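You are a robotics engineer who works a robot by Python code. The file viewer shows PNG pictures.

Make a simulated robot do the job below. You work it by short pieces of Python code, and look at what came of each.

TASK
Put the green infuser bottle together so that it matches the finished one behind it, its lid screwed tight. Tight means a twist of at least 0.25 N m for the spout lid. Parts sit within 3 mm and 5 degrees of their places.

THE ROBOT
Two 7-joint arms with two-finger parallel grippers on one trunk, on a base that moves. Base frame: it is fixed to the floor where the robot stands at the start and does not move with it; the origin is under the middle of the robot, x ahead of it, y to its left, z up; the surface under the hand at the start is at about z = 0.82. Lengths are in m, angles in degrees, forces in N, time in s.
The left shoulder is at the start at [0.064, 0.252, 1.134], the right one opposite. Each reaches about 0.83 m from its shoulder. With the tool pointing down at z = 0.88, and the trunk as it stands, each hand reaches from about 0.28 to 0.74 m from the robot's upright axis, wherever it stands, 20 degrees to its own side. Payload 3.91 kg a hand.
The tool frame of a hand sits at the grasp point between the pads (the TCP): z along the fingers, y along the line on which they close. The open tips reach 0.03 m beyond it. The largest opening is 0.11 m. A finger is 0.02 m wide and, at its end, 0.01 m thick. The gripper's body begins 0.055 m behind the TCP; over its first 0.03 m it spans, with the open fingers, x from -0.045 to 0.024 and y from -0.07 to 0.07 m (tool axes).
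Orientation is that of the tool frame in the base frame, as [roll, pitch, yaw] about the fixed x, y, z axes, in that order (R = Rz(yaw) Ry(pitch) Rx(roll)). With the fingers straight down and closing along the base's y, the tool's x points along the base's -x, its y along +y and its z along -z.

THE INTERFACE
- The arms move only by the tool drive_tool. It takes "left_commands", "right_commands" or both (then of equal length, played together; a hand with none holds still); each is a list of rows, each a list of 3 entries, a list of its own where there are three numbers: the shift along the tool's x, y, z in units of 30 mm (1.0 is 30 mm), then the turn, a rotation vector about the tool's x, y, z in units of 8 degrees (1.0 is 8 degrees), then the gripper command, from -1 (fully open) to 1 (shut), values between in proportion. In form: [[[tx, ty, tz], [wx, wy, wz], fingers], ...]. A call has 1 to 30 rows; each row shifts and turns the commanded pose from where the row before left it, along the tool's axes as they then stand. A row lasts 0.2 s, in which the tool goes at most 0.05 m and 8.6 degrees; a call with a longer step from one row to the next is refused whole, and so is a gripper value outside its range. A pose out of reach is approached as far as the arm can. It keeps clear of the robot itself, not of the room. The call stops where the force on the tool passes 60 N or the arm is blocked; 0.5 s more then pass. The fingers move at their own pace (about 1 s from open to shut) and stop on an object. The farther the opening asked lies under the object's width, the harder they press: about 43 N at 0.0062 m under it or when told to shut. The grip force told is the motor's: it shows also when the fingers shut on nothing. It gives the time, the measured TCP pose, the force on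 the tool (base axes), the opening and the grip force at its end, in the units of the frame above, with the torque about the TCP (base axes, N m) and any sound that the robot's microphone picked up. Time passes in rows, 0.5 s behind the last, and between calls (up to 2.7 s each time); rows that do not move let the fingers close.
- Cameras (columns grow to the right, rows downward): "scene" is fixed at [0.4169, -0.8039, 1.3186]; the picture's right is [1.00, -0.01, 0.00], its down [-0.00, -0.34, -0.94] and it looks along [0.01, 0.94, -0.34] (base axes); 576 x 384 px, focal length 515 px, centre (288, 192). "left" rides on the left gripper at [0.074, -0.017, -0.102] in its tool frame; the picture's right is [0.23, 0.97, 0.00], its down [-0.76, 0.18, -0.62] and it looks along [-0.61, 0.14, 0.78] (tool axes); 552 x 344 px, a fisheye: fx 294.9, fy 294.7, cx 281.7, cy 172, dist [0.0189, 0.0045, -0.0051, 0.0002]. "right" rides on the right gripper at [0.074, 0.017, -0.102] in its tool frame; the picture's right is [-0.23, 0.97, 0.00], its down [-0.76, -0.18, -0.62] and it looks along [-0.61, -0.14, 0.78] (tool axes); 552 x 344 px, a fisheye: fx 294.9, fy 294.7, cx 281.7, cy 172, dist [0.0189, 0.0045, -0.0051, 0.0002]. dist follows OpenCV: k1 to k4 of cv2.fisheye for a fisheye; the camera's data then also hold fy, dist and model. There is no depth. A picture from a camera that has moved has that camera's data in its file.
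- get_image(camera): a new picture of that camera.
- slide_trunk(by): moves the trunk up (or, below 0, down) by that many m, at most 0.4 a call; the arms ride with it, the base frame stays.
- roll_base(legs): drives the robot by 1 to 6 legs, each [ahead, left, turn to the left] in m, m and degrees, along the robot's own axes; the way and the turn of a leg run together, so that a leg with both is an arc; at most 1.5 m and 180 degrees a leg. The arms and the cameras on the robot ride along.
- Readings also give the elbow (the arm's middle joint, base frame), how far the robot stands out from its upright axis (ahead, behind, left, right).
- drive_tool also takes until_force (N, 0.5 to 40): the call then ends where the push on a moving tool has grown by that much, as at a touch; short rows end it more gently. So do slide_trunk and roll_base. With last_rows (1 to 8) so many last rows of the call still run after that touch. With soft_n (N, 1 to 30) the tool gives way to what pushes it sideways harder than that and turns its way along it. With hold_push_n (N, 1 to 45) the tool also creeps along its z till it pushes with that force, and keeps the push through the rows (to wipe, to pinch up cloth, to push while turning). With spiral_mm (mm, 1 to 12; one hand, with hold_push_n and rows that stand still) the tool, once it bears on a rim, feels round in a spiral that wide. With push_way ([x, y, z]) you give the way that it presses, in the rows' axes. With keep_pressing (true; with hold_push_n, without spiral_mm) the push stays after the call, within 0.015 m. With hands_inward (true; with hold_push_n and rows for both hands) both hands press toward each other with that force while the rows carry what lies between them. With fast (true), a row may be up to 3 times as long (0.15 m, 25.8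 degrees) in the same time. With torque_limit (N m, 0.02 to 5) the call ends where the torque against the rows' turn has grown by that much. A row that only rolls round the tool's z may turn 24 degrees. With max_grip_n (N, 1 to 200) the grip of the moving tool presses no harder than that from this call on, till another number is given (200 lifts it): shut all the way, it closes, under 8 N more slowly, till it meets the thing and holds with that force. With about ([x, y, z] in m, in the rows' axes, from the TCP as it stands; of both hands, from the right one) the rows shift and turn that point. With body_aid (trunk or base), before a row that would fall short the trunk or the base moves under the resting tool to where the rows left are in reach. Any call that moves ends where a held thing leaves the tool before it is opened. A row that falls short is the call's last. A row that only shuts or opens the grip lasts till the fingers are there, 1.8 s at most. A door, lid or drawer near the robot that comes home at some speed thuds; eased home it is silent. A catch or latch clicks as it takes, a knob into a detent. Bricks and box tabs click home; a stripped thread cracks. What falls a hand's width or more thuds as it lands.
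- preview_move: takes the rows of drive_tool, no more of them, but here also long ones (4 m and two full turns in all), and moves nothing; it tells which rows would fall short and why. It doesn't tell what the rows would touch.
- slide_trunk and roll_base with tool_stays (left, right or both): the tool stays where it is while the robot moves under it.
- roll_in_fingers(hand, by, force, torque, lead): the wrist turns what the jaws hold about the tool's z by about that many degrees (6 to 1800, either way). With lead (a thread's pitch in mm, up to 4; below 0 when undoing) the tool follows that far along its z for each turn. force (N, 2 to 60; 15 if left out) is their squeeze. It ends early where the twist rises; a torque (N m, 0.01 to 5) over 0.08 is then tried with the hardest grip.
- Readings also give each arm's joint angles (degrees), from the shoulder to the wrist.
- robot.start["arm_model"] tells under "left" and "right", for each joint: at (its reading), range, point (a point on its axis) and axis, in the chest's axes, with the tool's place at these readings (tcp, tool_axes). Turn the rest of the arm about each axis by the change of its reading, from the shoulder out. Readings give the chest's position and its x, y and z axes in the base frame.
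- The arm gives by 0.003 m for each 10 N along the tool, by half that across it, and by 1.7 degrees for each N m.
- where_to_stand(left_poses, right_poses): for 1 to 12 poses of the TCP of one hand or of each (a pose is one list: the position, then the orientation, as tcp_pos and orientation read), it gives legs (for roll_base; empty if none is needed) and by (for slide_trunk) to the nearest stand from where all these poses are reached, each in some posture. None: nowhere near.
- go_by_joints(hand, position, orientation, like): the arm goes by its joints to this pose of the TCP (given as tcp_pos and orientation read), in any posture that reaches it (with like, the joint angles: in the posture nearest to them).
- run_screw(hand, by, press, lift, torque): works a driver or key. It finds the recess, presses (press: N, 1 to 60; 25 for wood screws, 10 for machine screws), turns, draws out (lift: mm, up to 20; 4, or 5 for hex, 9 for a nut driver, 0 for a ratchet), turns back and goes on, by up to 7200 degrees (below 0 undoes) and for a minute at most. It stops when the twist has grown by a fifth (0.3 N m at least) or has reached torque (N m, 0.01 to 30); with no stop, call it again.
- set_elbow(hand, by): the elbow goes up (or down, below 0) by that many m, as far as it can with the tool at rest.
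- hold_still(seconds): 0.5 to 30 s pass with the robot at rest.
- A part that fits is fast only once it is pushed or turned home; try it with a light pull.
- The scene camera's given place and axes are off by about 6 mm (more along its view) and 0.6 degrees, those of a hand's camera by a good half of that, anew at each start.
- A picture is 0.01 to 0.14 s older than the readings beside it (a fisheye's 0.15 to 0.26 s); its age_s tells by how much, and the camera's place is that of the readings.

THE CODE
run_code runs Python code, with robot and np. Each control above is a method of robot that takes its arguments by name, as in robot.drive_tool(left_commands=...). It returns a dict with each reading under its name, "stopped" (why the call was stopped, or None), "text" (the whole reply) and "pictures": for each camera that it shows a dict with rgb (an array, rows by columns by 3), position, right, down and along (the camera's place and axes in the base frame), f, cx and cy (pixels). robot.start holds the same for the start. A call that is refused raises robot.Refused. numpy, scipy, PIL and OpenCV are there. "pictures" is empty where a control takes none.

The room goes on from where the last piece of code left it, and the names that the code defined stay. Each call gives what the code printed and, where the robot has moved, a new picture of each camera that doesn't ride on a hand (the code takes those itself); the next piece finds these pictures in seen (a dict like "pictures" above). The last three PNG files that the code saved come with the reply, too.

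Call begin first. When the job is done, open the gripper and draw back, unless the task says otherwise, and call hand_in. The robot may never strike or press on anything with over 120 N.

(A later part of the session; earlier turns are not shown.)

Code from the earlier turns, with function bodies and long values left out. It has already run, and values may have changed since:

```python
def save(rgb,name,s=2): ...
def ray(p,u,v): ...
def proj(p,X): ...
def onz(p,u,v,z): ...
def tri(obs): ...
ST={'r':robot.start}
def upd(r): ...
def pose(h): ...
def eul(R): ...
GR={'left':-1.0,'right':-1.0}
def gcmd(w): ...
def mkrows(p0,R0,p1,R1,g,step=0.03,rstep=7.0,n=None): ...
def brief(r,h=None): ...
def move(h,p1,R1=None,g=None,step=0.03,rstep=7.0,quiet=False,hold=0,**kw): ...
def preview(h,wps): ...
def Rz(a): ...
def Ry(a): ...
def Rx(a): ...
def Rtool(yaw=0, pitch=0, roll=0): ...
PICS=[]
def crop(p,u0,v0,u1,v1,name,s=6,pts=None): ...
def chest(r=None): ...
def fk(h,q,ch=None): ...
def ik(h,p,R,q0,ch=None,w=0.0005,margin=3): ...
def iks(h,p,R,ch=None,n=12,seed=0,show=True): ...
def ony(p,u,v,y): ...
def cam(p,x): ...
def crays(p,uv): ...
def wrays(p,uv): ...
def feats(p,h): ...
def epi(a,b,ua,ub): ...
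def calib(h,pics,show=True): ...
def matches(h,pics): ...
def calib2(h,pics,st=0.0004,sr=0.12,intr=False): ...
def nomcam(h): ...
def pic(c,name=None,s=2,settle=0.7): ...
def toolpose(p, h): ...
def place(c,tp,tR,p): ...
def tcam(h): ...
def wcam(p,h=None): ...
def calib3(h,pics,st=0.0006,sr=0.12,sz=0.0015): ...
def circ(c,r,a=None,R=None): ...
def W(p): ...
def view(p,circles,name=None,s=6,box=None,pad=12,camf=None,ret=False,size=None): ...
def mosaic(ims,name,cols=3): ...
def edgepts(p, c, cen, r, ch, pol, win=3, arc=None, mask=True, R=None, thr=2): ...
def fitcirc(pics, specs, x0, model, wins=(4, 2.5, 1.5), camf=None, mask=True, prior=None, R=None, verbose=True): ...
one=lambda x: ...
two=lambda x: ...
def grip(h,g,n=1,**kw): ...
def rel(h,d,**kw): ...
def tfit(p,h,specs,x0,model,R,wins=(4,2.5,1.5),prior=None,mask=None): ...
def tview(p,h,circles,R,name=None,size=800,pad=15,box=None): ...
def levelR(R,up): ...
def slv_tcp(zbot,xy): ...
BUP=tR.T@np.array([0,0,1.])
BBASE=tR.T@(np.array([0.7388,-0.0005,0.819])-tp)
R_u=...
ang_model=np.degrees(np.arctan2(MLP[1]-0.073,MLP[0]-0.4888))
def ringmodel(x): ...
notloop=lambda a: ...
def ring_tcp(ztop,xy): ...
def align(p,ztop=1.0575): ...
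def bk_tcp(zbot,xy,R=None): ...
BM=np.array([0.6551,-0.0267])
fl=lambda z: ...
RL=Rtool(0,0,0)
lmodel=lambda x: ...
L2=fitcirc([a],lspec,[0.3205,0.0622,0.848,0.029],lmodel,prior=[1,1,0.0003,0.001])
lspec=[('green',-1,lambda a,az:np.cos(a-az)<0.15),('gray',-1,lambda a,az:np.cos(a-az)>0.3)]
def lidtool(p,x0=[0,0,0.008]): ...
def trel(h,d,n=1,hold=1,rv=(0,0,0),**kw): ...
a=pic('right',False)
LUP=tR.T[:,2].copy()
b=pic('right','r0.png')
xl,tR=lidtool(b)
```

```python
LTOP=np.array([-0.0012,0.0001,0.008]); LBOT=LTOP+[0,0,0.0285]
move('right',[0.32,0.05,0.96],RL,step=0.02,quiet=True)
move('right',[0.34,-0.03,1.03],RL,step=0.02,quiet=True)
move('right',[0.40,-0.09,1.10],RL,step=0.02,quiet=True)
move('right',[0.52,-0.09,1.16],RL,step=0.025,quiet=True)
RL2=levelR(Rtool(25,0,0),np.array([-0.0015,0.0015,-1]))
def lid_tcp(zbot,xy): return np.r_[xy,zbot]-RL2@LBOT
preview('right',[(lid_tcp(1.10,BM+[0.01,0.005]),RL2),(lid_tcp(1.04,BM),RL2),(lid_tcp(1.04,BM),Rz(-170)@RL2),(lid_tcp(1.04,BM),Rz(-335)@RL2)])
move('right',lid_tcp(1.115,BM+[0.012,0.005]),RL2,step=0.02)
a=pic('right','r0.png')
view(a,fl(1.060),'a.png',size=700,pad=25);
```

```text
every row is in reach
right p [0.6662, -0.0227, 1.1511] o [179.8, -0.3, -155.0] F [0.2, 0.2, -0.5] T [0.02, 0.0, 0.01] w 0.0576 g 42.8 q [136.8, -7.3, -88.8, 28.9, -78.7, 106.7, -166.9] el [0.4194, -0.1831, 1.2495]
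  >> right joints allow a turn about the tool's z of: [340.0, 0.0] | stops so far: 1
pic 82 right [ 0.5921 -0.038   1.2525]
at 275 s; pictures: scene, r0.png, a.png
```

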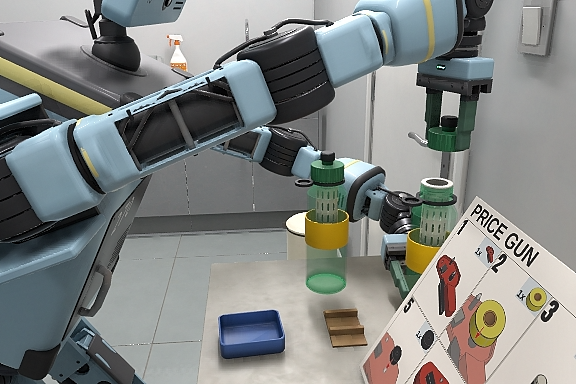

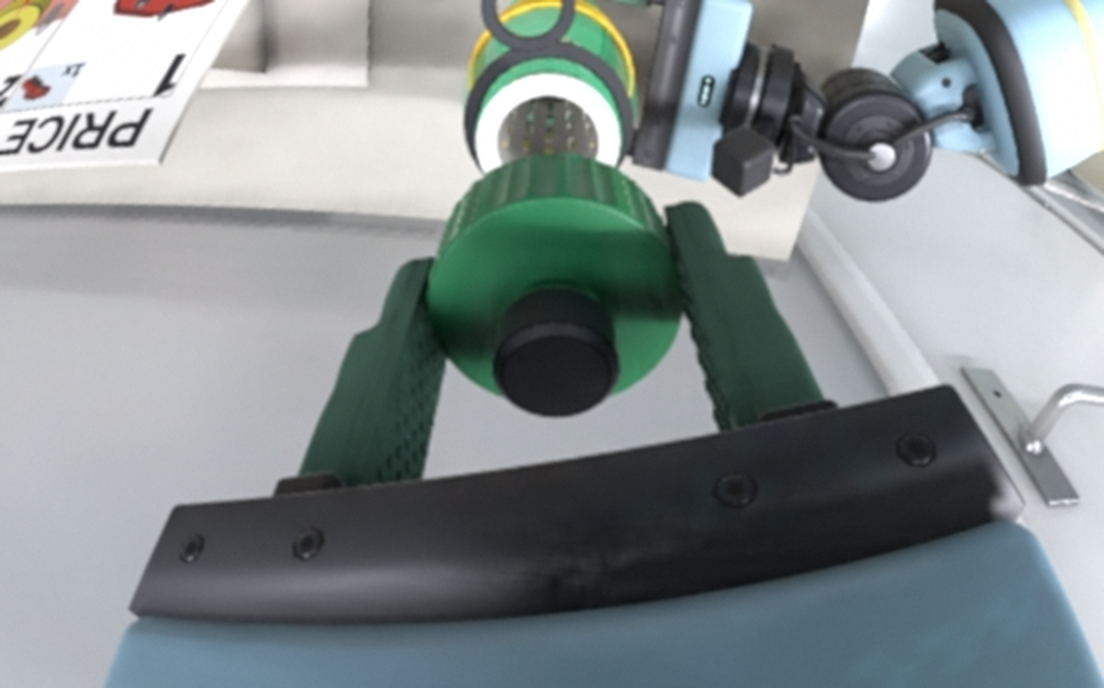

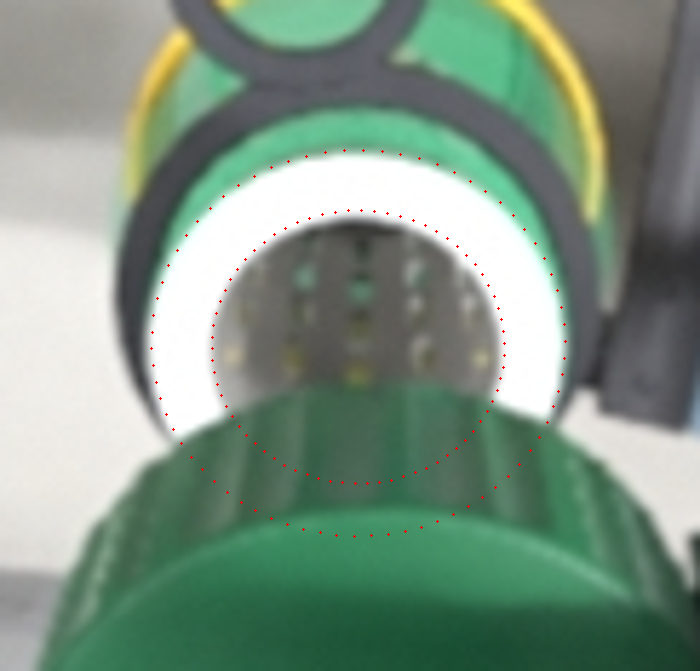

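```python
move('right',lid_tcp(1.075,BM),RL2,step=0.008,quiet=True)
upd(robot.hold_still(seconds=0.5))
move('right',lid_tcp(1.064,BM),RL2,step=0.003,until_force=3)
def lidcheck(p):
    tp,tR=toolpose(p,'right'); lb=tp+tR@LBOT
    notl=lambda a,az:(np.cos(a-az)>0.0)&(np.cos(a-np.radians(ang_model))<0.9)
    rr=fitcirc([p],[('gray',1,notl),('gray',-1,lambda a,az:np.cos(a-az)>0.2)],[BM[0],BM[1],1.036,0.0317,0.0263],lambda x:[(x[:3]-[0,0,0.004],x[3]),(x[:3],x[4])],prior=[1,1,0.0001,0.0002,0.0003],wins=(3,2))
    print('lid bottom',lb,'ring',rr[:2],'diff mm',(rr[:2]-lb[:2])*1e3,'axis',-tR[:,2]); return lb,rr
for q in (PICS[71],PICS[72],PICS[74],a): lidcheck(q)
b=pic('right','r0.png'); lb,rr=lidcheck(b)
view(b,[(rr[:3]-[0,0,0.004],rr[3]),(rr[:3],rr[4]),(lb,0.0287)],'a.png',size=700,pad=20);
s=robot.get_image(camera='scene')['pictures']['scene']; crop(s,400,150,480,220,'b.png',9)
```

```text
right p [0.6544, -0.0284, 1.1012] o [-179.9, 0.3, -155.0] F [-0.2, -0.4, -0.5] T [0.01, 0.01, 0.01] w 0.0576 g 42.8 q [132.5, 2.0, -89.0, 49.5, -79.3, 101.0, -156.4] el [0.4342, -0.2342, 1.2282]
  >> right joints allow a turn about the tool's z of: [340.0, -10.0] | stops so far: 1
[ 0.656  -0.0263  1.036   0.0317  0.026 ] n 76 med px 0.13
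lid bottom [ 0.6572 -0.0251  1.0771] ring [ 0.656  -0.0263] diff mm [-1.1625 -1.2032] axis [-0.1549 -0.0592  0.9862]
[ 0.6562 -0.0268  1.036   0.0319  0.0262] n 76 med px 0.12
lid bottom [ 0.6565 -0.0262  1.053 ] ring [ 0.6562 -0.0268] diff mm [-0.2647 -0.5576] axis [-0.1548 -0.0583  0.9862]
[ 0.6561 -0.0265  1.036   0.0317  0.0261] n 76 med px 0.15
lid bottom [ 0.6568 -0.0255  1.0768] ring [ 0.6561 -0.0265] diff mm [-0.6205 -1.0283] axis [-0.1547 -0.0595  0.9862]
[ 0.6569 -0.0268  1.036   0.0319  0.026 ] n 74 med px 0.14
lid bottom [ 0.6671 -0.0217  1.1143] ring [ 0.6569 -0.0268] diff mm [-10.2273  -5.0281] axis [ 0.0018 -0.0003  1.    ]
pic 83 right [ 0.5786 -0.0433  1.2026]
[ 0.656  -0.027   1.036   0.0318  0.0261] n 74 med px 0.15
lid bottom [ 0.6553 -0.0273  1.0646] ring [ 0.656 -0.027] diff mm [0.7029 0.3465] axis [-0.0062 -0.0008  1.    ]
at 279 s; pictures: scene, r0.png, a.png, b.png
```

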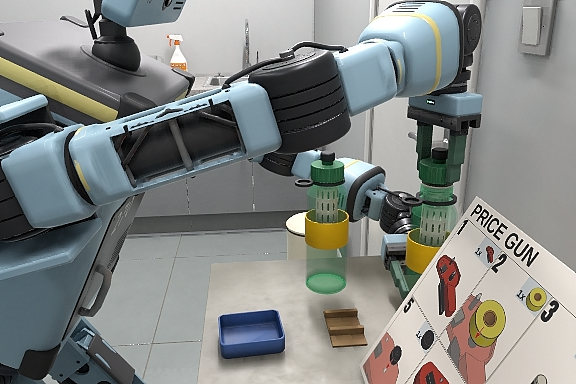

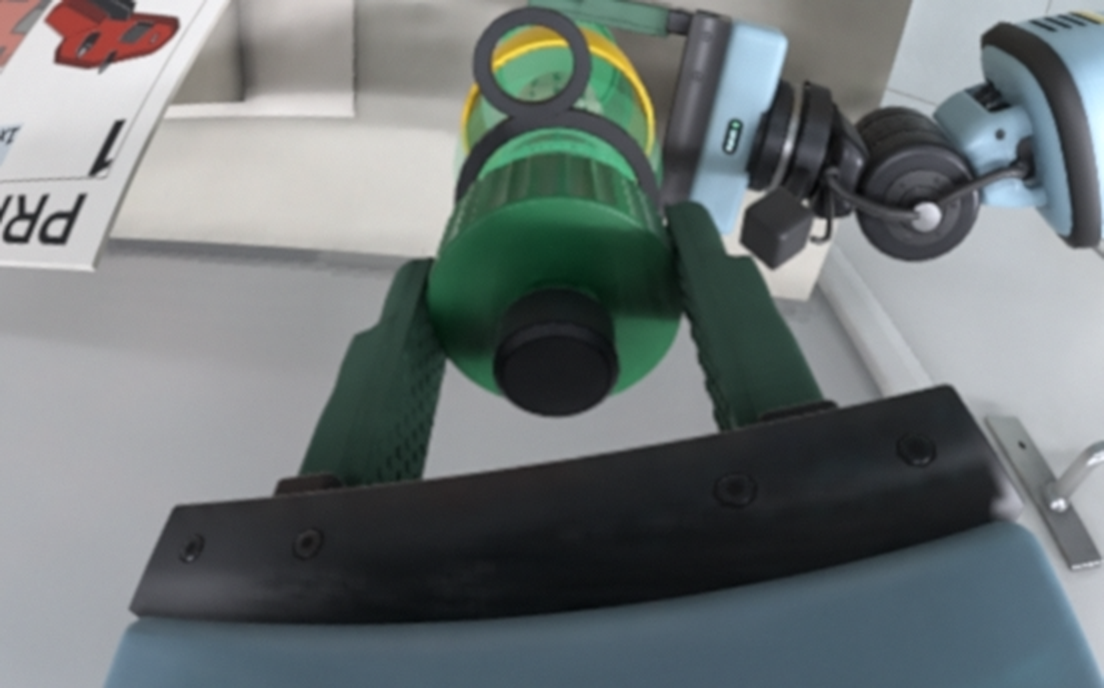

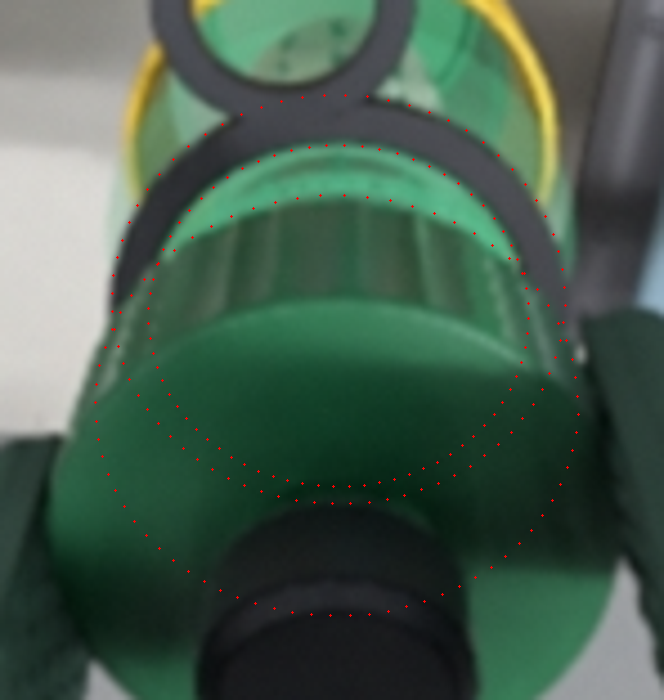

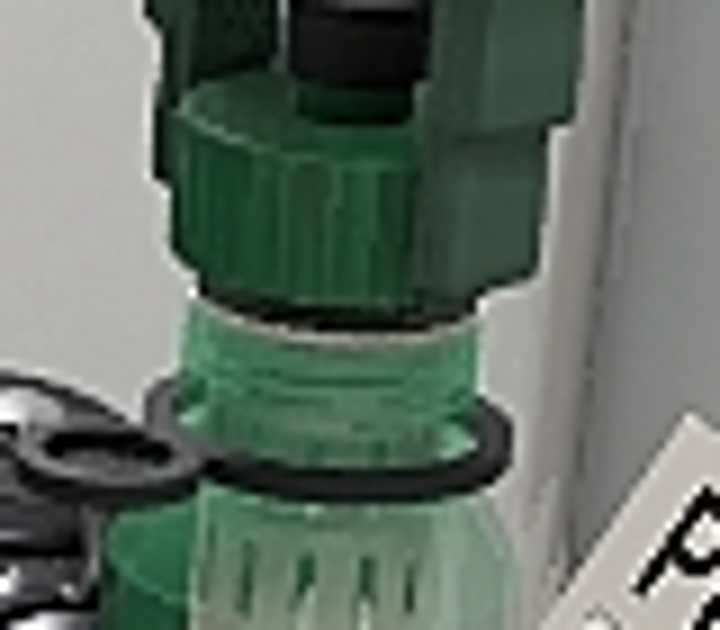

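```python
r=trel('right',[0,0,0.03],n=20,hold=0,until_force=4); brief(r)
b=pic('right','r0.png'); tp,tR=toolpose(b,'right'); print('lid bottom',tp+tR@LBOT,'top',tp+tR@LTOP)
s=robot.get_image(camera='scene')['pictures']['scene']; crop(s,400,150,480,220,'b.png',9)
```

```text
left p [0.6554, -0.018, 0.8766] o [-179.4, -73.9, -86.6] F [0.3, -1.1, 0.2] T [0.01, -0.01, 0.04] w 0.0761 g 42.8 q [94.3, 21.6, -87.4, 63.5, -24.6, 41.0, -93.8] el [0.4071, 0.3467, 1.0148]
right p [0.6538, -0.0274, 1.0785] o [179.9, 0.2, -155.0] F [0.1, -0.3, 0.1] T [0.03, 0.03, 0.01] w 0.0576 g 43.1 q [130.5, 3.2, -89.4, 52.2, -80.0, 99.0, -155.1] el [0.4357, -0.2414, 1.2138]
STOPPED: stopped in row 18 (right hand): the force on the tool changed by as much as was asked; the commanded pose now lies on the row's line, as far along as the tool got
  >> right joints allow a turn about the tool's z of: [330.0, -10.0] | stops so far: 1 | stopped in row 18 (right hand): the force on the tool changed by as much as was asked; the commanded pose now lies on the row's line, as far along as the tool got
pic 84 right [ 0.5794 -0.0438  1.1809]
lid bottom [ 0.6552 -0.0266  1.0423] top [ 0.6551 -0.0267  1.0708]
at 284 s; pictures: scene, r0.png, b.png
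```

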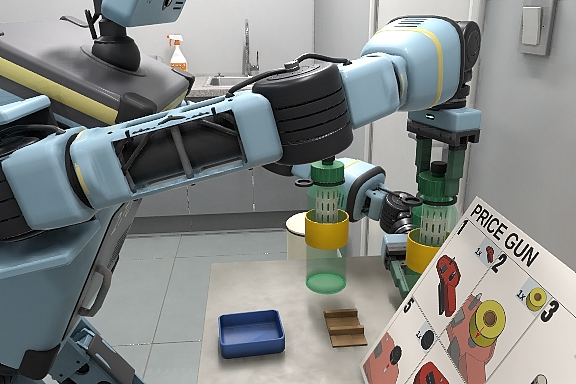

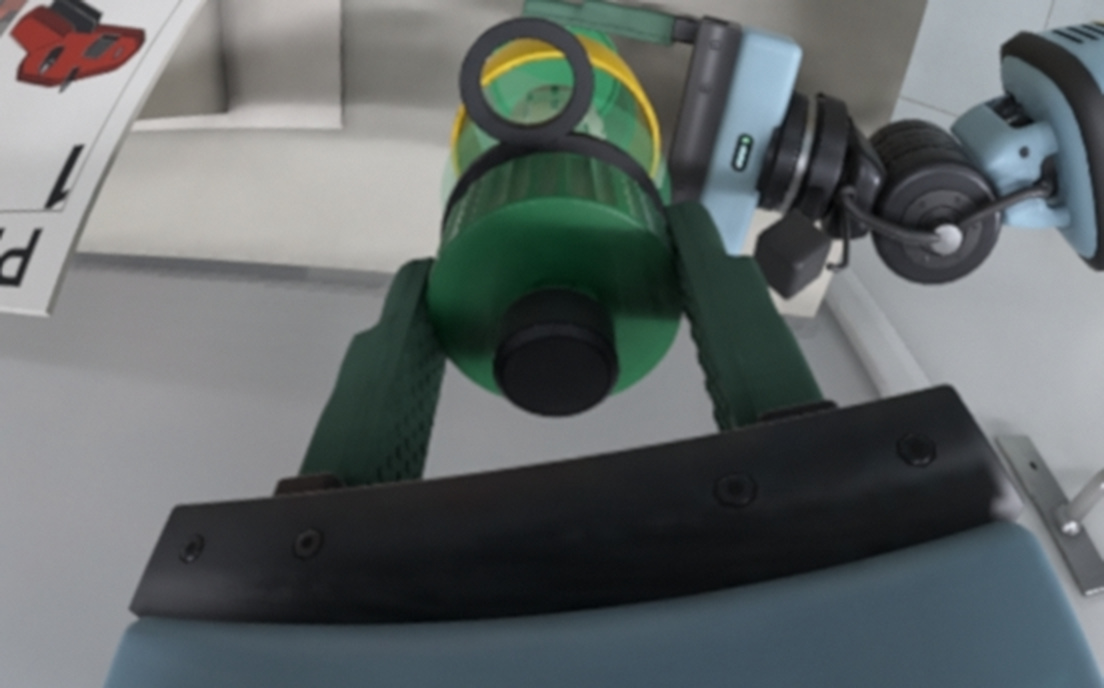

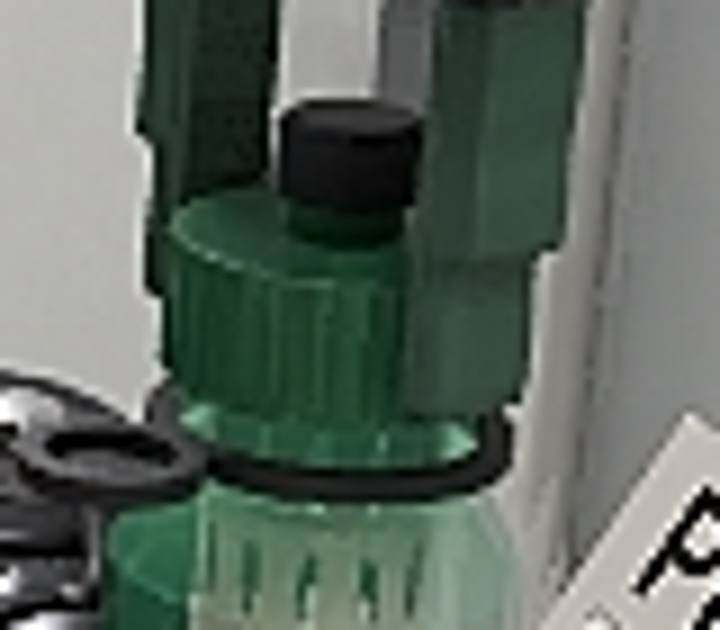

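```python
def turn(deg,per=8,tl=0.15,push=5,grip_n=None,still=0):
    n=int(np.ceil(abs(deg)/per)); rows=[[[0,0,0],[0,0,deg/n/8],GR['right']]]*n+[[[0,0,0],[0,0,0],GR['right']]]*still
    kw={}
    if grip_n: kw['max_grip_n']=grip_n
    if push: kw['hold_push_n']=push
    if tl: kw['torque_limit']=tl
    r=upd(robot.drive_tool(right_commands=rows,about=[float(LTOP[0]),0.0,0.02],**kw)); brief(r)
    p,R=pose('right'); print('lid top',p+R@LTOP,'yaw',np.round(np.degrees(np.arctan2(-R[1,0],-R[0,0])),1)); return r
r=turn(120,6,0.15,5,20)
```

```text
left p [0.6553, -0.0179, 0.8767] o [-179.5, -73.7, -86.7] F [1.0, -1.2, -0.9] T [0.06, -0.01, -0.04] w 0.0761 g 43.0 q [94.4, 21.6, -87.5, 63.4, -24.6, 41.0, -93.6] el [0.4074, 0.3473, 1.0137]
right p [0.6552, -0.0255, 1.0791] o [179.8, 0.2, 85.2] F [-0.6, 1.0, 5.0] T [0.07, 0.14, 0.02] w 0.0583 g 22.5 q [131.9, 2.4, -93.1, 50.9, -76.9, 97.5, -36.1] el [0.4338, -0.2357, 1.219]
  >> right joints allow a turn about the tool's z of: [210.0, -130.0] | stops so far: 1
lid top [ 0.6552 -0.0267  1.0711] yaw -94.8
at 289 s; pictures: scene
```

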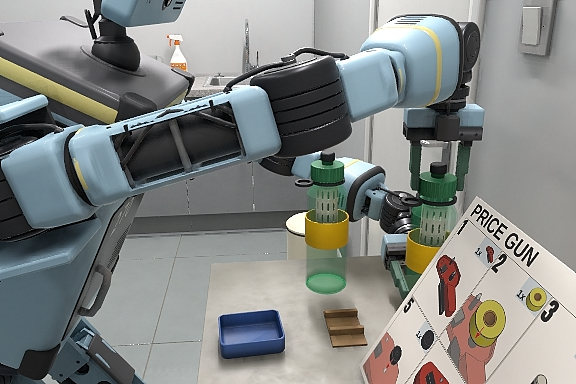

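```python
r=turn(100,6,0.15,5)
if not r['stopped']: r=turn(100,6,0.15,5)
b=pic('right','r0.png')
s=robot.get_image(camera='scene')['pictures']['scene']; crop(s,400,150,480,220,'b.png',9)
```

```text
left p [0.6552, -0.0177, 0.8767] o [-179.1, -73.8, -87.0] F [-0.5, 0.2, -1.2] T [-0.08, -0.02, -0.03] w 0.0761 g 42.9 q [94.3, 21.6, -87.4, 63.4, -24.6, 41.1, -93.9] el [0.4087, 0.3448, 1.0153]
right p [0.6554, -0.0267, 1.078] o [180.0, -0.4, -14.7] F [0.9, 0.5, 4.2] T [0.02, 0.21, 0.06] w 0.0583 g 22.7 q [133.7, 2.4, -97.2, 51.0, -73.1, 95.5, 63.1] el [0.4321, -0.235, 1.23]
  >> right joints allow a turn about the tool's z of: [110.0, -230.0] | stops so far: 1
lid top [ 0.6543 -0.0265  1.07  ] yaw 165.3
left p [0.6554, -0.0177, 0.8766] o [-179.4, -73.9, -86.6] F [0.3, -0.6, -1.5] T [-0.04, -0.02, -0.03] w 0.0761 g 42.5 q [94.3, 21.6, -87.4, 63.4, -24.6, 41.2, -93.8] el [0.4087, 0.3448, 1.0153]
right p [0.6545, -0.0292, 1.0765] o [180.0, -0.2, -114.7] F [-0.3, -0.6, 4.3] T [0.0, 0.28, 0.02] w 0.0583 g 22.6 q [136.2, 2.3, -103.1, 51.7, -67.4, 92.8, 162.4] el [0.4272, -0.2366, 1.2406]
  >> right joints allow a turn about the tool's z of: [10.0, -330.0] | stops so far: 1
lid top [ 0.6549 -0.0281  1.0685] yaw 65.3
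pic 85 right [ 0.6064 -0.0885  1.1776]
at 297 s; pictures: scene, r0.png, b.png
```

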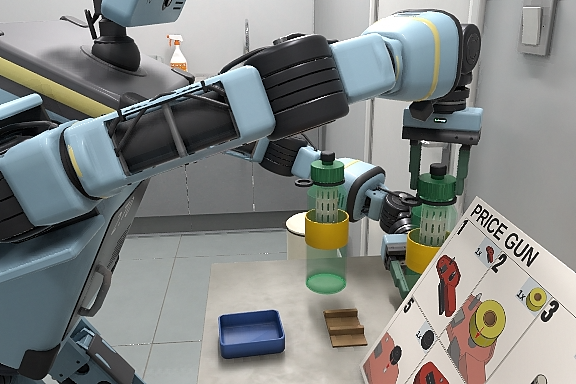

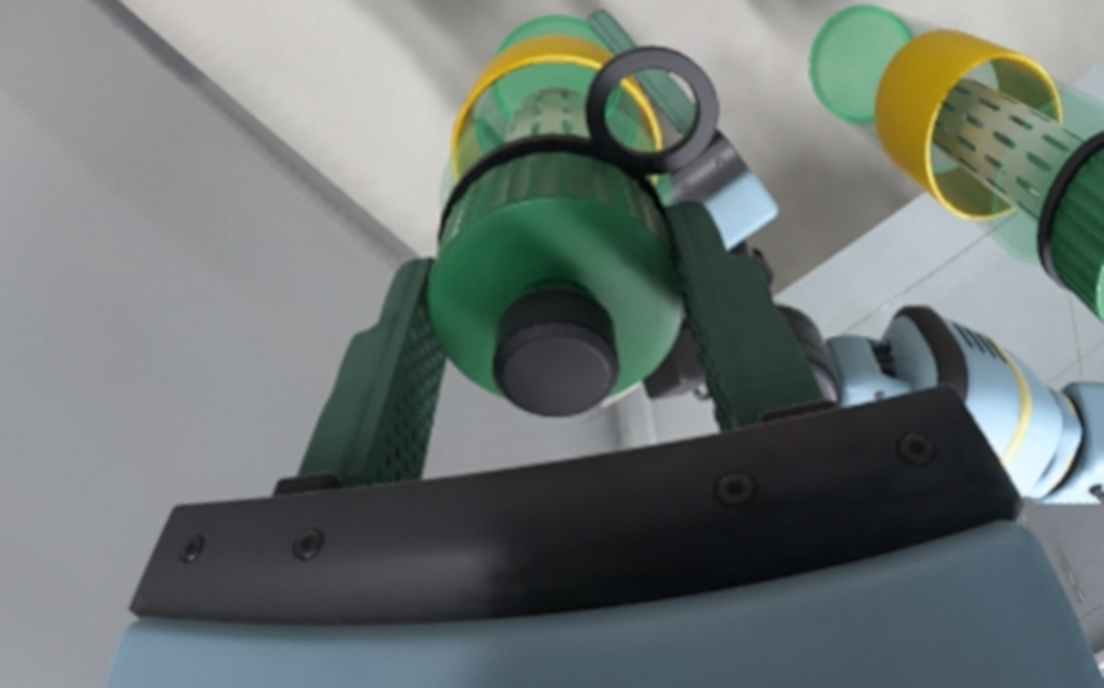

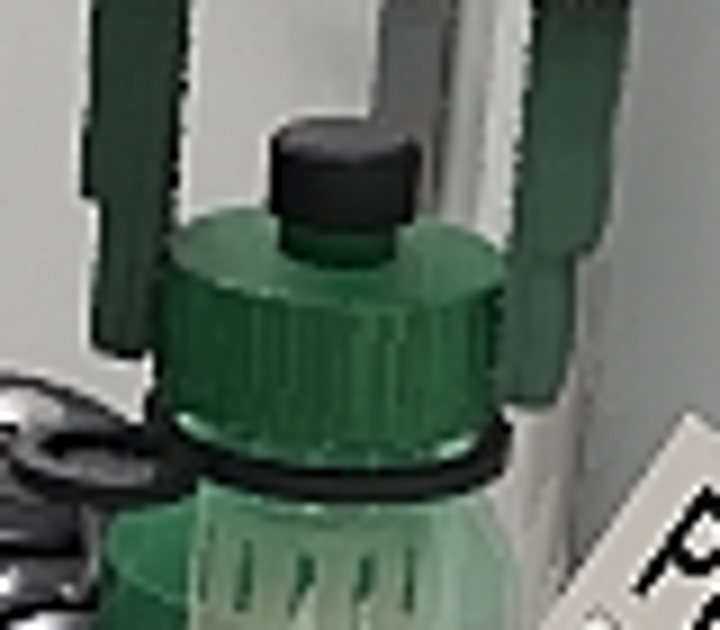

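```python
def regrip(yaw=22):
    trel('right',[0,0,-0.0012],hold=1)
    grip('right',gcmd(0.078),2)
    p,R=pose('right'); y0=np.degrees(np.arctan2(-R[1,0],-R[0,0])); back=(yaw-y0)%360
    n=int(np.ceil(back/20)); trel('right',[0,0,0],n=n,rv=(0,0,-back),hold=2)
    p,R=pose('right')
    move('right',[BM[0],BM[1],p[2]],Rtool(yaw,0,0),quiet=True,hold=1)
    a=pic('right',False); xl,tR=lidtool(a); return a,xl,tR
a,xl,tR=regrip()
brief(ST['r'],'right')
tview(a,'right',one(xl),tR.T,'a.png',size=600,pad=40);
tp,tR=toolpose(a,'right'); print('lid top',tp+tR@xl[:3])
```

```text
right p [0.6558, -0.0277, 1.0749] o [-179.6, 0.1, -114.7] F [-0.4, -0.2, -0.7] T [0.0, -0.01, 0.02] w 0.0782 g 0.0 q [136.2, 2.5, -103.2, 52.2, -67.7, 92.3, 162.7] el [0.4294, -0.2399, 1.2406]
  >> right joints allow a turn about the tool's z of: [10.0, -330.0] | stops so far: 1
pic 86 right [ 0.5794 -0.0393  1.1758]
[-0.0002  0.0003  0.0061  0.0285] n 53 med px 0.1
right p [0.6553, -0.0276, 1.0752] o [179.9, -0.1, -158.1] F [0.7, -0.5, 0.5] T [0.01, 0.02, 0.0] w 0.0782 g 0.0 q [128.2, 2.9, -85.4, 51.8, -84.0, 101.0, -151.8] el [0.4389, -0.2396, 1.2039]
  >> stops so far: 1
lid top [ 0.6547 -0.0272  1.0683]
at 304 s; pictures: scene, a.png
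```

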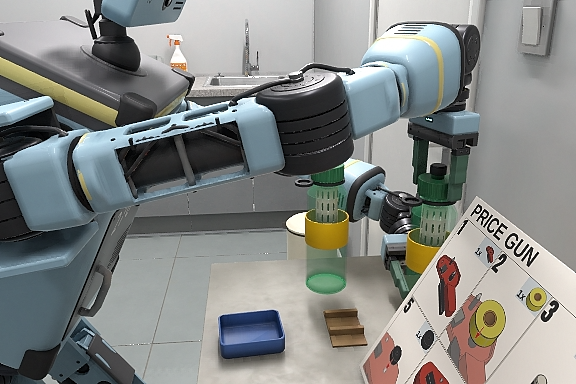

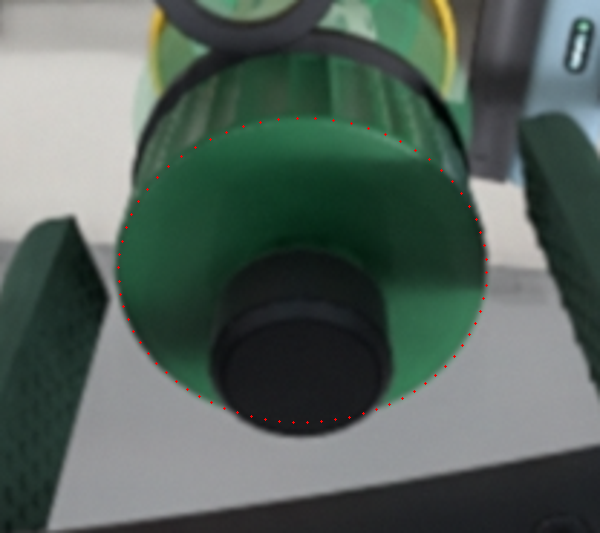

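```python
trel('right',[0,0,-0.0015],hold=2)
grip('right',1,4,max_grip_n=20)
LTOP=np.array([-0.0002,0,0.0076])
for i in range(3):
    r=turn(105,5,0.12,3)
    if r['stopped']: break
s=robot.get_image(camera='scene')['pictures']['scene']; crop(s,400,150,480,220,'b.png',9)
```

```text
right p [0.6551, -0.028, 1.0765] o [179.9, -0.1, -158.1] F [0.2, -0.5, -0.4] T [-0.01, -0.03, 0.0] w 0.0578 g 20.6 q [128.2, 2.8, -85.4, 51.6, -84.0, 101.1, -152.0] el [0.4389, -0.2409, 1.204]
  >> right joints allow a turn about the tool's z of: [330.0, -20.0] | stops so far: 1
left p [0.6549, -0.0183, 0.8769] o [-178.7, -73.8, -87.3] F [-1.1, -0.7, -0.5] T [0.18, -0.07, -0.03] w 0.0761 g 42.9 q [94.5, 21.6, -87.6, 63.6, -24.8, 40.9, -93.6] el [0.4101, 0.3468, 1.0161]
right p [0.6552, -0.0269, 1.0754] o [179.7, -0.3, 97.0] F [1.5, 2.1, 2.7] T [0.1, -0.09, 0.03] w 0.0578 g 21.1 q [129.0, 3.3, -87.2, 52.6, -82.4, 99.7, -46.7] el [0.4405, -0.2403, 1.2065]
  >> right joints allow a turn about the tool's z of: [220.0, -120.0] | stops so far: 1
lid top [ 0.6553 -0.0271  1.0678] yaw -83.0
left p [0.6549, -0.018, 0.8767] o [-178.9, -74.0, -87.2] F [-2.4, -0.8, -0.4] T [0.07, -0.17, -0.05] w 0.0761 g 42.6 q [94.3, 21.7, -87.4, 63.5, -24.6, 41.0, -93.9] el [0.4064, 0.3451, 1.0115]
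right p [0.655, -0.027, 1.0733] o [180.0, 0.0, -8.0] F [3.2, 0.1, 2.0] T [-0.08, -0.22, 0.02] w 0.0578 g 20.8 q [130.1, 2.9, -90.1, 51.7, -79.9, 98.6, 57.7] el [0.4359, -0.2399, 1.2105]
  >> right joints allow a turn about the tool's z of: [110.0, -230.0] | stops so far: 1
lid top [ 0.6548 -0.027   1.0657] yaw 172.0
left p [0.655, -0.0178, 0.8767] o [-179.1, -74.0, -87.0] F [-2.3, -1.3, -1.4] T [-0.02, -0.15, -0.06] w 0.0761 g 42.5 q [94.2, 21.6, -87.4, 63.5, -24.6, 41.1, -93.9] el [0.4064, 0.3451, 1.0115]
right p [0.6547, -0.0278, 1.0729] o [180.0, 0.3, -113.0] F [2.1, 1.2, 2.2] T [0.0, 0.05, 0.02] w 0.0578 g 21.3 q [131.8, 3.3, -94.0, 52.6, -76.2, 96.4, 162.5] el [0.4341, -0.2402, 1.222]
  >> right joints allow a turn about the tool's z of: [10.0, -330.0] | stops so far: 1
lid top [ 0.6548 -0.0276  1.0653] yaw 67.0
at 320 s; pictures: scene, b.png
```

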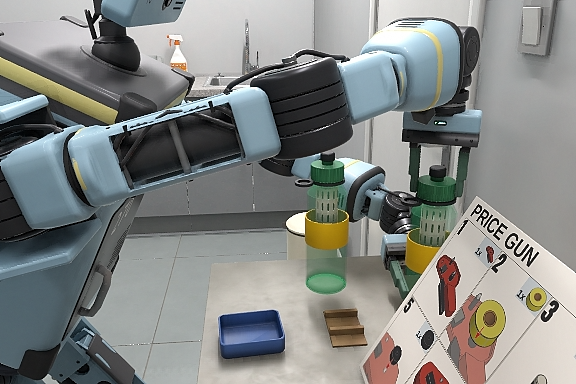

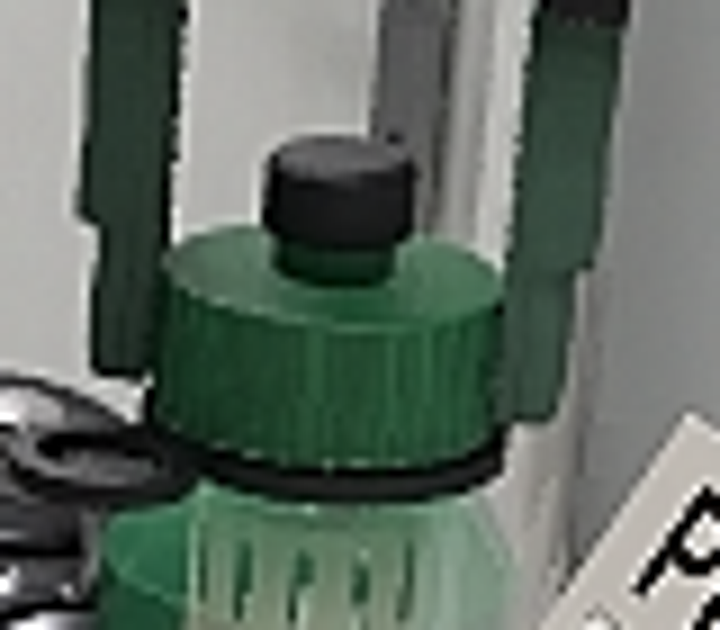

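```python
a,xl,tR=regrip(15)
tp,tR=toolpose(a,'right'); print('lid top',tp+tR@xl[:3])
trel('right',[xl[0],xl[1]-0.0003,xl[2]-0.008],hold=2)
a=pic('right',False); xl,tR=lidtool(a)
grip('right',1,4,max_grip_n=25)
LTOP=np.array([xl[0],0,xl[2]])
for i in range(3):
    r=turn(75,2.5,0.12,3)
    if r['stopped']: break
s=robot.get_image(camera='scene')['pictures']['scene']; crop(s,400,150,480,220,'b.png',9)
```

```text
right p [0.6551, -0.0277, 1.0729] o [179.5, 0.1, -112.9] F [-0.3, 0.5, 0.5] T [0.03, 0.01, 0.0] w 0.078 g 0.0 q [131.8, 3.0, -94.0, 51.8, -75.9, 96.8, 162.0] el [0.4336, -0.2383, 1.2197]
  >> right joints allow a turn about the tool's z of: [10.0, -330.0] | stops so far: 1
pic 87 right [ 0.579  -0.0321  1.1743]
[0.0006 0.0011 0.0076 0.0285] n 62 med px 0.1
lid top [ 0.6538 -0.0282  1.0652]
pic 88 right [ 0.5767 -0.029   1.1738]
[-0.0003  0.0008  0.0075  0.0285] n 63 med px 0.11
right p [0.6552, -0.0279, 1.0721] o [179.9, 0.0, -165.1] F [0.1, 0.0, 0.1] T [-0.02, -0.01, 0.02] w 0.0578 g 24.3 q [127.0, 2.9, -83.3, 52.2, -86.2, 101.8, -144.5] el [0.4414, -0.236, 1.195]
  >> right joints allow a turn about the tool's z of: [320.0, -20.0] | stops so far: 1
left p [0.6551, -0.018, 0.8767] o [-179.1, -74.1, -87.0] F [0.2, -1.0, -2.3] T [-0.01, -0.15, -0.09] w 0.0761 g 42.1 q [94.2, 21.6, -87.3, 63.4, -24.5, 41.1, -93.9] el [0.4064, 0.3451, 1.0115]
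right p [0.6539, -0.0269, 1.0728] o [179.9, 0.0, 119.8] F [1.1, 1.0, 2.3] T [0.21, 0.06, 0.04] w 0.0578 g 24.3 q [127.3, 2.9, -84.2, 52.4, -85.5, 101.2, -69.4] el [0.4395, -0.24, 1.2]
  >> right joints allow a turn about the tool's z of: [240.0, -100.0] | stops so far: 1
lid top [ 0.654  -0.0271  1.0653] yaw -60.2
left p [0.6552, -0.0182, 0.8767] o [-178.9, -73.8, -87.0] F [-1.3, -0.2, 0.5] T [0.0, -0.05, 0.17] w 0.0761 g 42.2 q [94.3, 21.7, -87.4, 63.6, -24.6, 40.8, -93.8] el [0.4064, 0.3451, 1.0115]
right p [0.6542, -0.0273, 1.0727] o [179.8, 0.0, 105.7] F [1.2, 0.0, -0.2] T [0.05, 0.02, -0.18] w 0.0578 g 24.3 q [127.4, 3.0, -84.4, 52.4, -85.4, 101.1, -55.3] el [0.4395, -0.24, 1.2]
STOPPED: stopped in row 7 (right hand): the torque grew by the amount asked; the commanded pose is now the measured one
  >> right joints allow a turn about the tool's z of: [230.0, -110.0] | stops so far: 1 | stopped in row 7 (right hand): the torque grew by the amount asked; the commanded pose is now the measured one
lid top [ 0.6543 -0.0276  1.0652] yaw -74.3
at 338 s; pictures: scene, b.png
```

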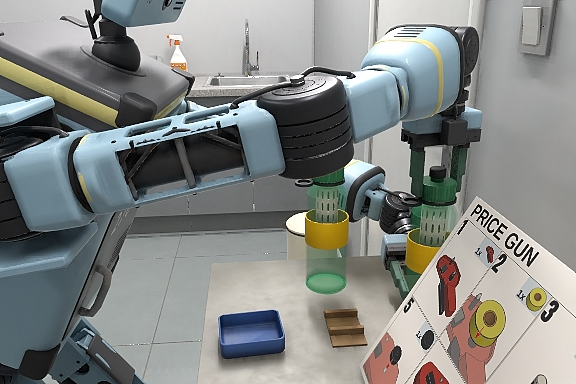

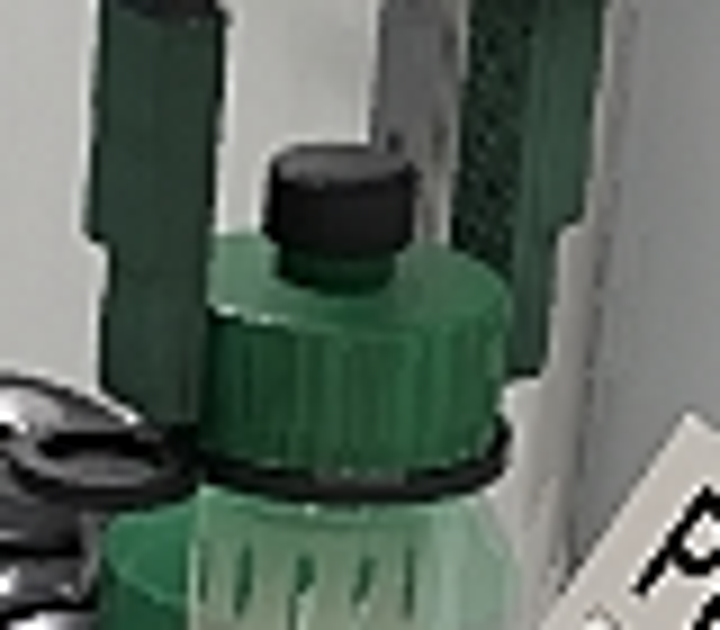

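```python
def yawR():
    p,R=pose('right'); return np.degrees(np.arctan2(-R[1,0],-R[0,0]))
for i in range(24):
    r=trel('right',[0,0,0],n=1,rv=(0,0,0.5),hold=2)
    tz=r['right_torque'][2]; tl=r['left_torque'][2]
    snd=[l for l in r['text'].split('\n') if 'heard' in l]
    print(i,round(yawR(),1),r['right_joint angles'][6],'Tz right',tz,'left',tl,r['right_contact_force'],snd)
    if (tz-tl)/2>0.36 or snd: break
```

```text
0 -74.6 -55.2 Tz right -0.11 left 0.13 [0.7, 1.0, -1.1] []
1 -74.8 -54.9 Tz right 0.1 left -0.07 [0.3, -0.2, 1.2] []
2 -75.0 -54.7 Tz right 0.2 left -0.17 [0.0, 0.5, -0.5] []
3 -75.6 -54.1 Tz right 0.21 left -0.2 [-0.4, -0.8, 0.1] []
4 -76.0 -53.5 Tz right 0.25 left -0.26 [0.7, 0.1, -0.6] []
5 -76.7 -53.1 Tz right 0.34 left -0.27 [0.3, 0.1, -0.8] []
6 -77.1 -52.6 Tz right 0.26 left -0.3 [1.0, 0.0, -0.1] []
7 -77.5 -52.0 Tz right 0.34 left -0.33 [0.8, 1.4, 0.2] []
8 -78.0 -51.6 Tz right 0.38 left -0.34 [0.8, 0.3, 0.5] []
9 -78.2 -51.2 Tz right 0.38 left -0.38 [0.7, 0.0, -0.8] []
at 345 s; pictures: scene
```

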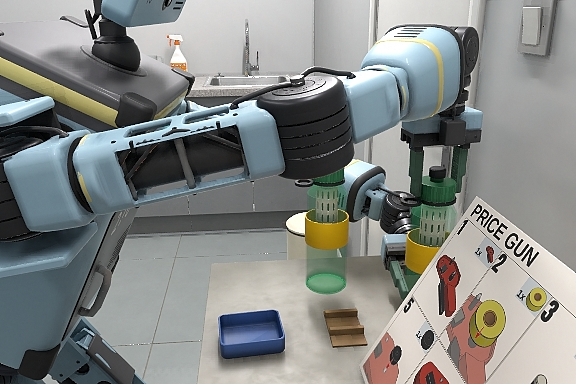

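```python
r=trel('right',[0,0,0],n=1,rv=(0,0,0.6),hold=2); print(r['right_torque'],r['left_torque'])
for i in range(3):
    r=upd(robot.hold_still(seconds=0.6)); print(r['right_torque'],r['left_torque'])
grip('right',gcmd(0.085),3)
a=pic('right','r0.png'); xl,tR=lidtool(a); tp,tR=toolpose(a,'right'); print('lid top',tp+tR@xl[:3])
rel('right',[0,0,0.075],step=0.015)
move('right',[0.50,-0.16,1.17],Rtool(-60,0,0),quiet=True)
s=robot.get_image(camera='scene')['pictures']['scene']; crop(s,280,140,490,300,'b.png',5)
```

```text
[0.02, 0.05, 0.45] [0.01, 0.02, -0.38]
[-0.01, 0.07, 0.34] [0.1, 0.02, -0.39]
[0.02, 0.08, 0.37] [0.1, 0.05, -0.4]
[0.03, 0.09, 0.35] [0.06, 0.06, -0.38]
right p [0.6546, -0.0273, 1.0721] o [180.0, -0.3, 100.1] F [0.6, -0.5, 0.6] T [-0.03, 0.0, 0.0] w 0.0848 g 0.0 q [127.4, 3.0, -84.4, 52.2, -85.2, 101.1, -49.9] el [0.4374, -0.2402, 1.1999]
  >> right joints allow a turn about the tool's z of: [220.0, -120.0] | stops so far: 1
pic 89 right [0.6573 0.0481 1.1734]
[0.0011 0.0007 0.007  0.0285] n 53 med px 0.16
lid top [ 0.6546 -0.0261  1.0647]
right p [0.6549, -0.0267, 1.1462] o [180.0, -0.3, 100.1] F [0.8, -0.4, -1.1] T [0.01, 0.0, 0.01] w 0.0848 g 0.1 q [134.4, -2.0, -82.4, 40.5, -83.3, 107.6, -55.5] el [0.4252, -0.2107, 1.2402]
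  >> right joints allow a turn about the tool's z of: [230.0, -110.0] | stops so far: 1
at 353 s; pictures: scene, r0.png, b.png
```

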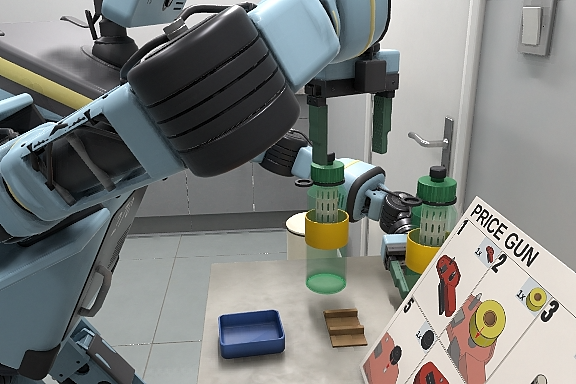

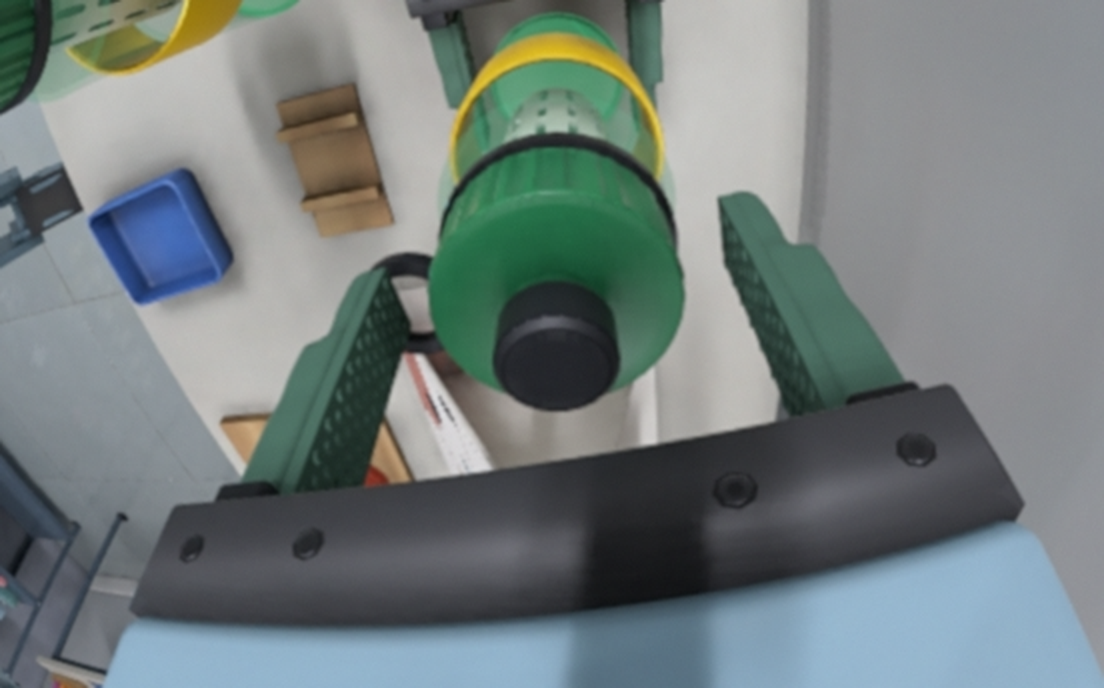

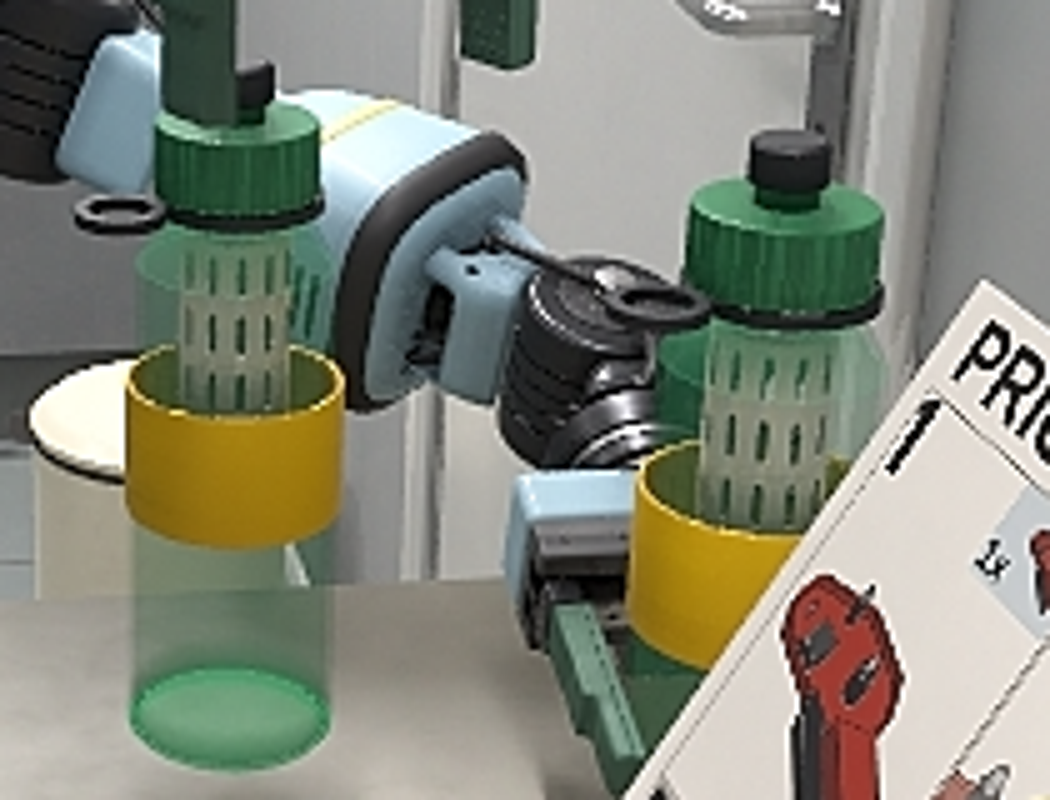

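```python
p0,R0=pose('left'); dxy=np.array([0.708,-0.005])-BM
r=preview('left',[(p0+[0,0,0.01],R0),(p0+np.r_[dxy,0.01],R0),(p0+np.r_[dxy,-0.004],R0),(p0+np.r_[dxy,0]-0.09*R0[:,2],R0)])
if 'every row is in reach' in r['text']:
    rel('left',[0,0,0.01],step=0.003)
    rel('left',np.r_[dxy,0],step=0.005)
    g2=pic('left',False)
    tfit(g2,'left',[('yellow',-1,lambda a,az:np.cos(a-az)>0.1)],np.r_[BBASE+BUP*0.0955,0.0398],one,R_u,prior=[1,1,1,0.00002])
    r=rel('left',[0,0,-0.018],step=0.0015,until_force=4)
    g3=pic('left','l0.png'); tp,tR=toolpose(g3,'left'); print('base',tp+tR@BBASE,'axis',tR@BUP)
```

```text
every row is in reach
left p [0.6546, -0.0181, 0.8868] o [-179.2, -73.9, -86.9] F [-0.2, -0.4, -2.6] T [0.02, 0.01, 0.01] w 0.0761 g 42.6 q [95.4, 22.2, -87.6, 64.9, -24.9, 40.7, -92.3] el [0.4091, 0.3511, 1.0196]
  >> left joints allow a turn about the tool's z of: [90.0, -300.0] | stops so far: 1
left p [0.7066, 0.0034, 0.8879] o [-179.5, -73.9, -86.8] F [0.0, 0.6, -2.0] T [0.02, 0.02, -0.01] w 0.0761 g 42.9 q [96.5, 14.0, -84.3, 42.2, -23.9, 55.1, -96.5] el [0.4213, 0.3022, 1.0219]
  >> left joints allow a turn about the tool's z of: [80.0, -290.0] | stops so far: 1
pic 90 left [0.7187 0.0807 0.9874]
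[ 0.0396 -0.0002 -0.0027  0.0398] n 39 med px 0.16
left p [0.707, 0.0024, 0.8766] o [-179.5, -74.0, -86.7] F [-0.7, 0.3, -1.1] T [-0.03, 0.03, -0.02] w 0.0761 g 43.2 q [95.4, 12.7, -83.8, 39.7, -23.9, 56.1, -98.0] el [0.4233, 0.2987, 1.0187]
STOPPED: stopped in row 10 (left hand): the force on the tool changed by as much as was asked; the commanded pose now lies on the row's line, as far along as the tool got
  >> left joints allow a turn about the tool's z of: [80.0, -290.0] | stops so far: 1 | stopped in row 10 (left hand): the force on the tool changed by as much as was asked; the commanded pose now lies on the row's line, as far along as the tool got
pic 91 left [0.719  0.0808 0.9754]
base [ 0.7073 -0.0052  0.8177] axis [-0.0007  0.0002  1.    ]
at 361 s; pictures: scene, l0.png
```

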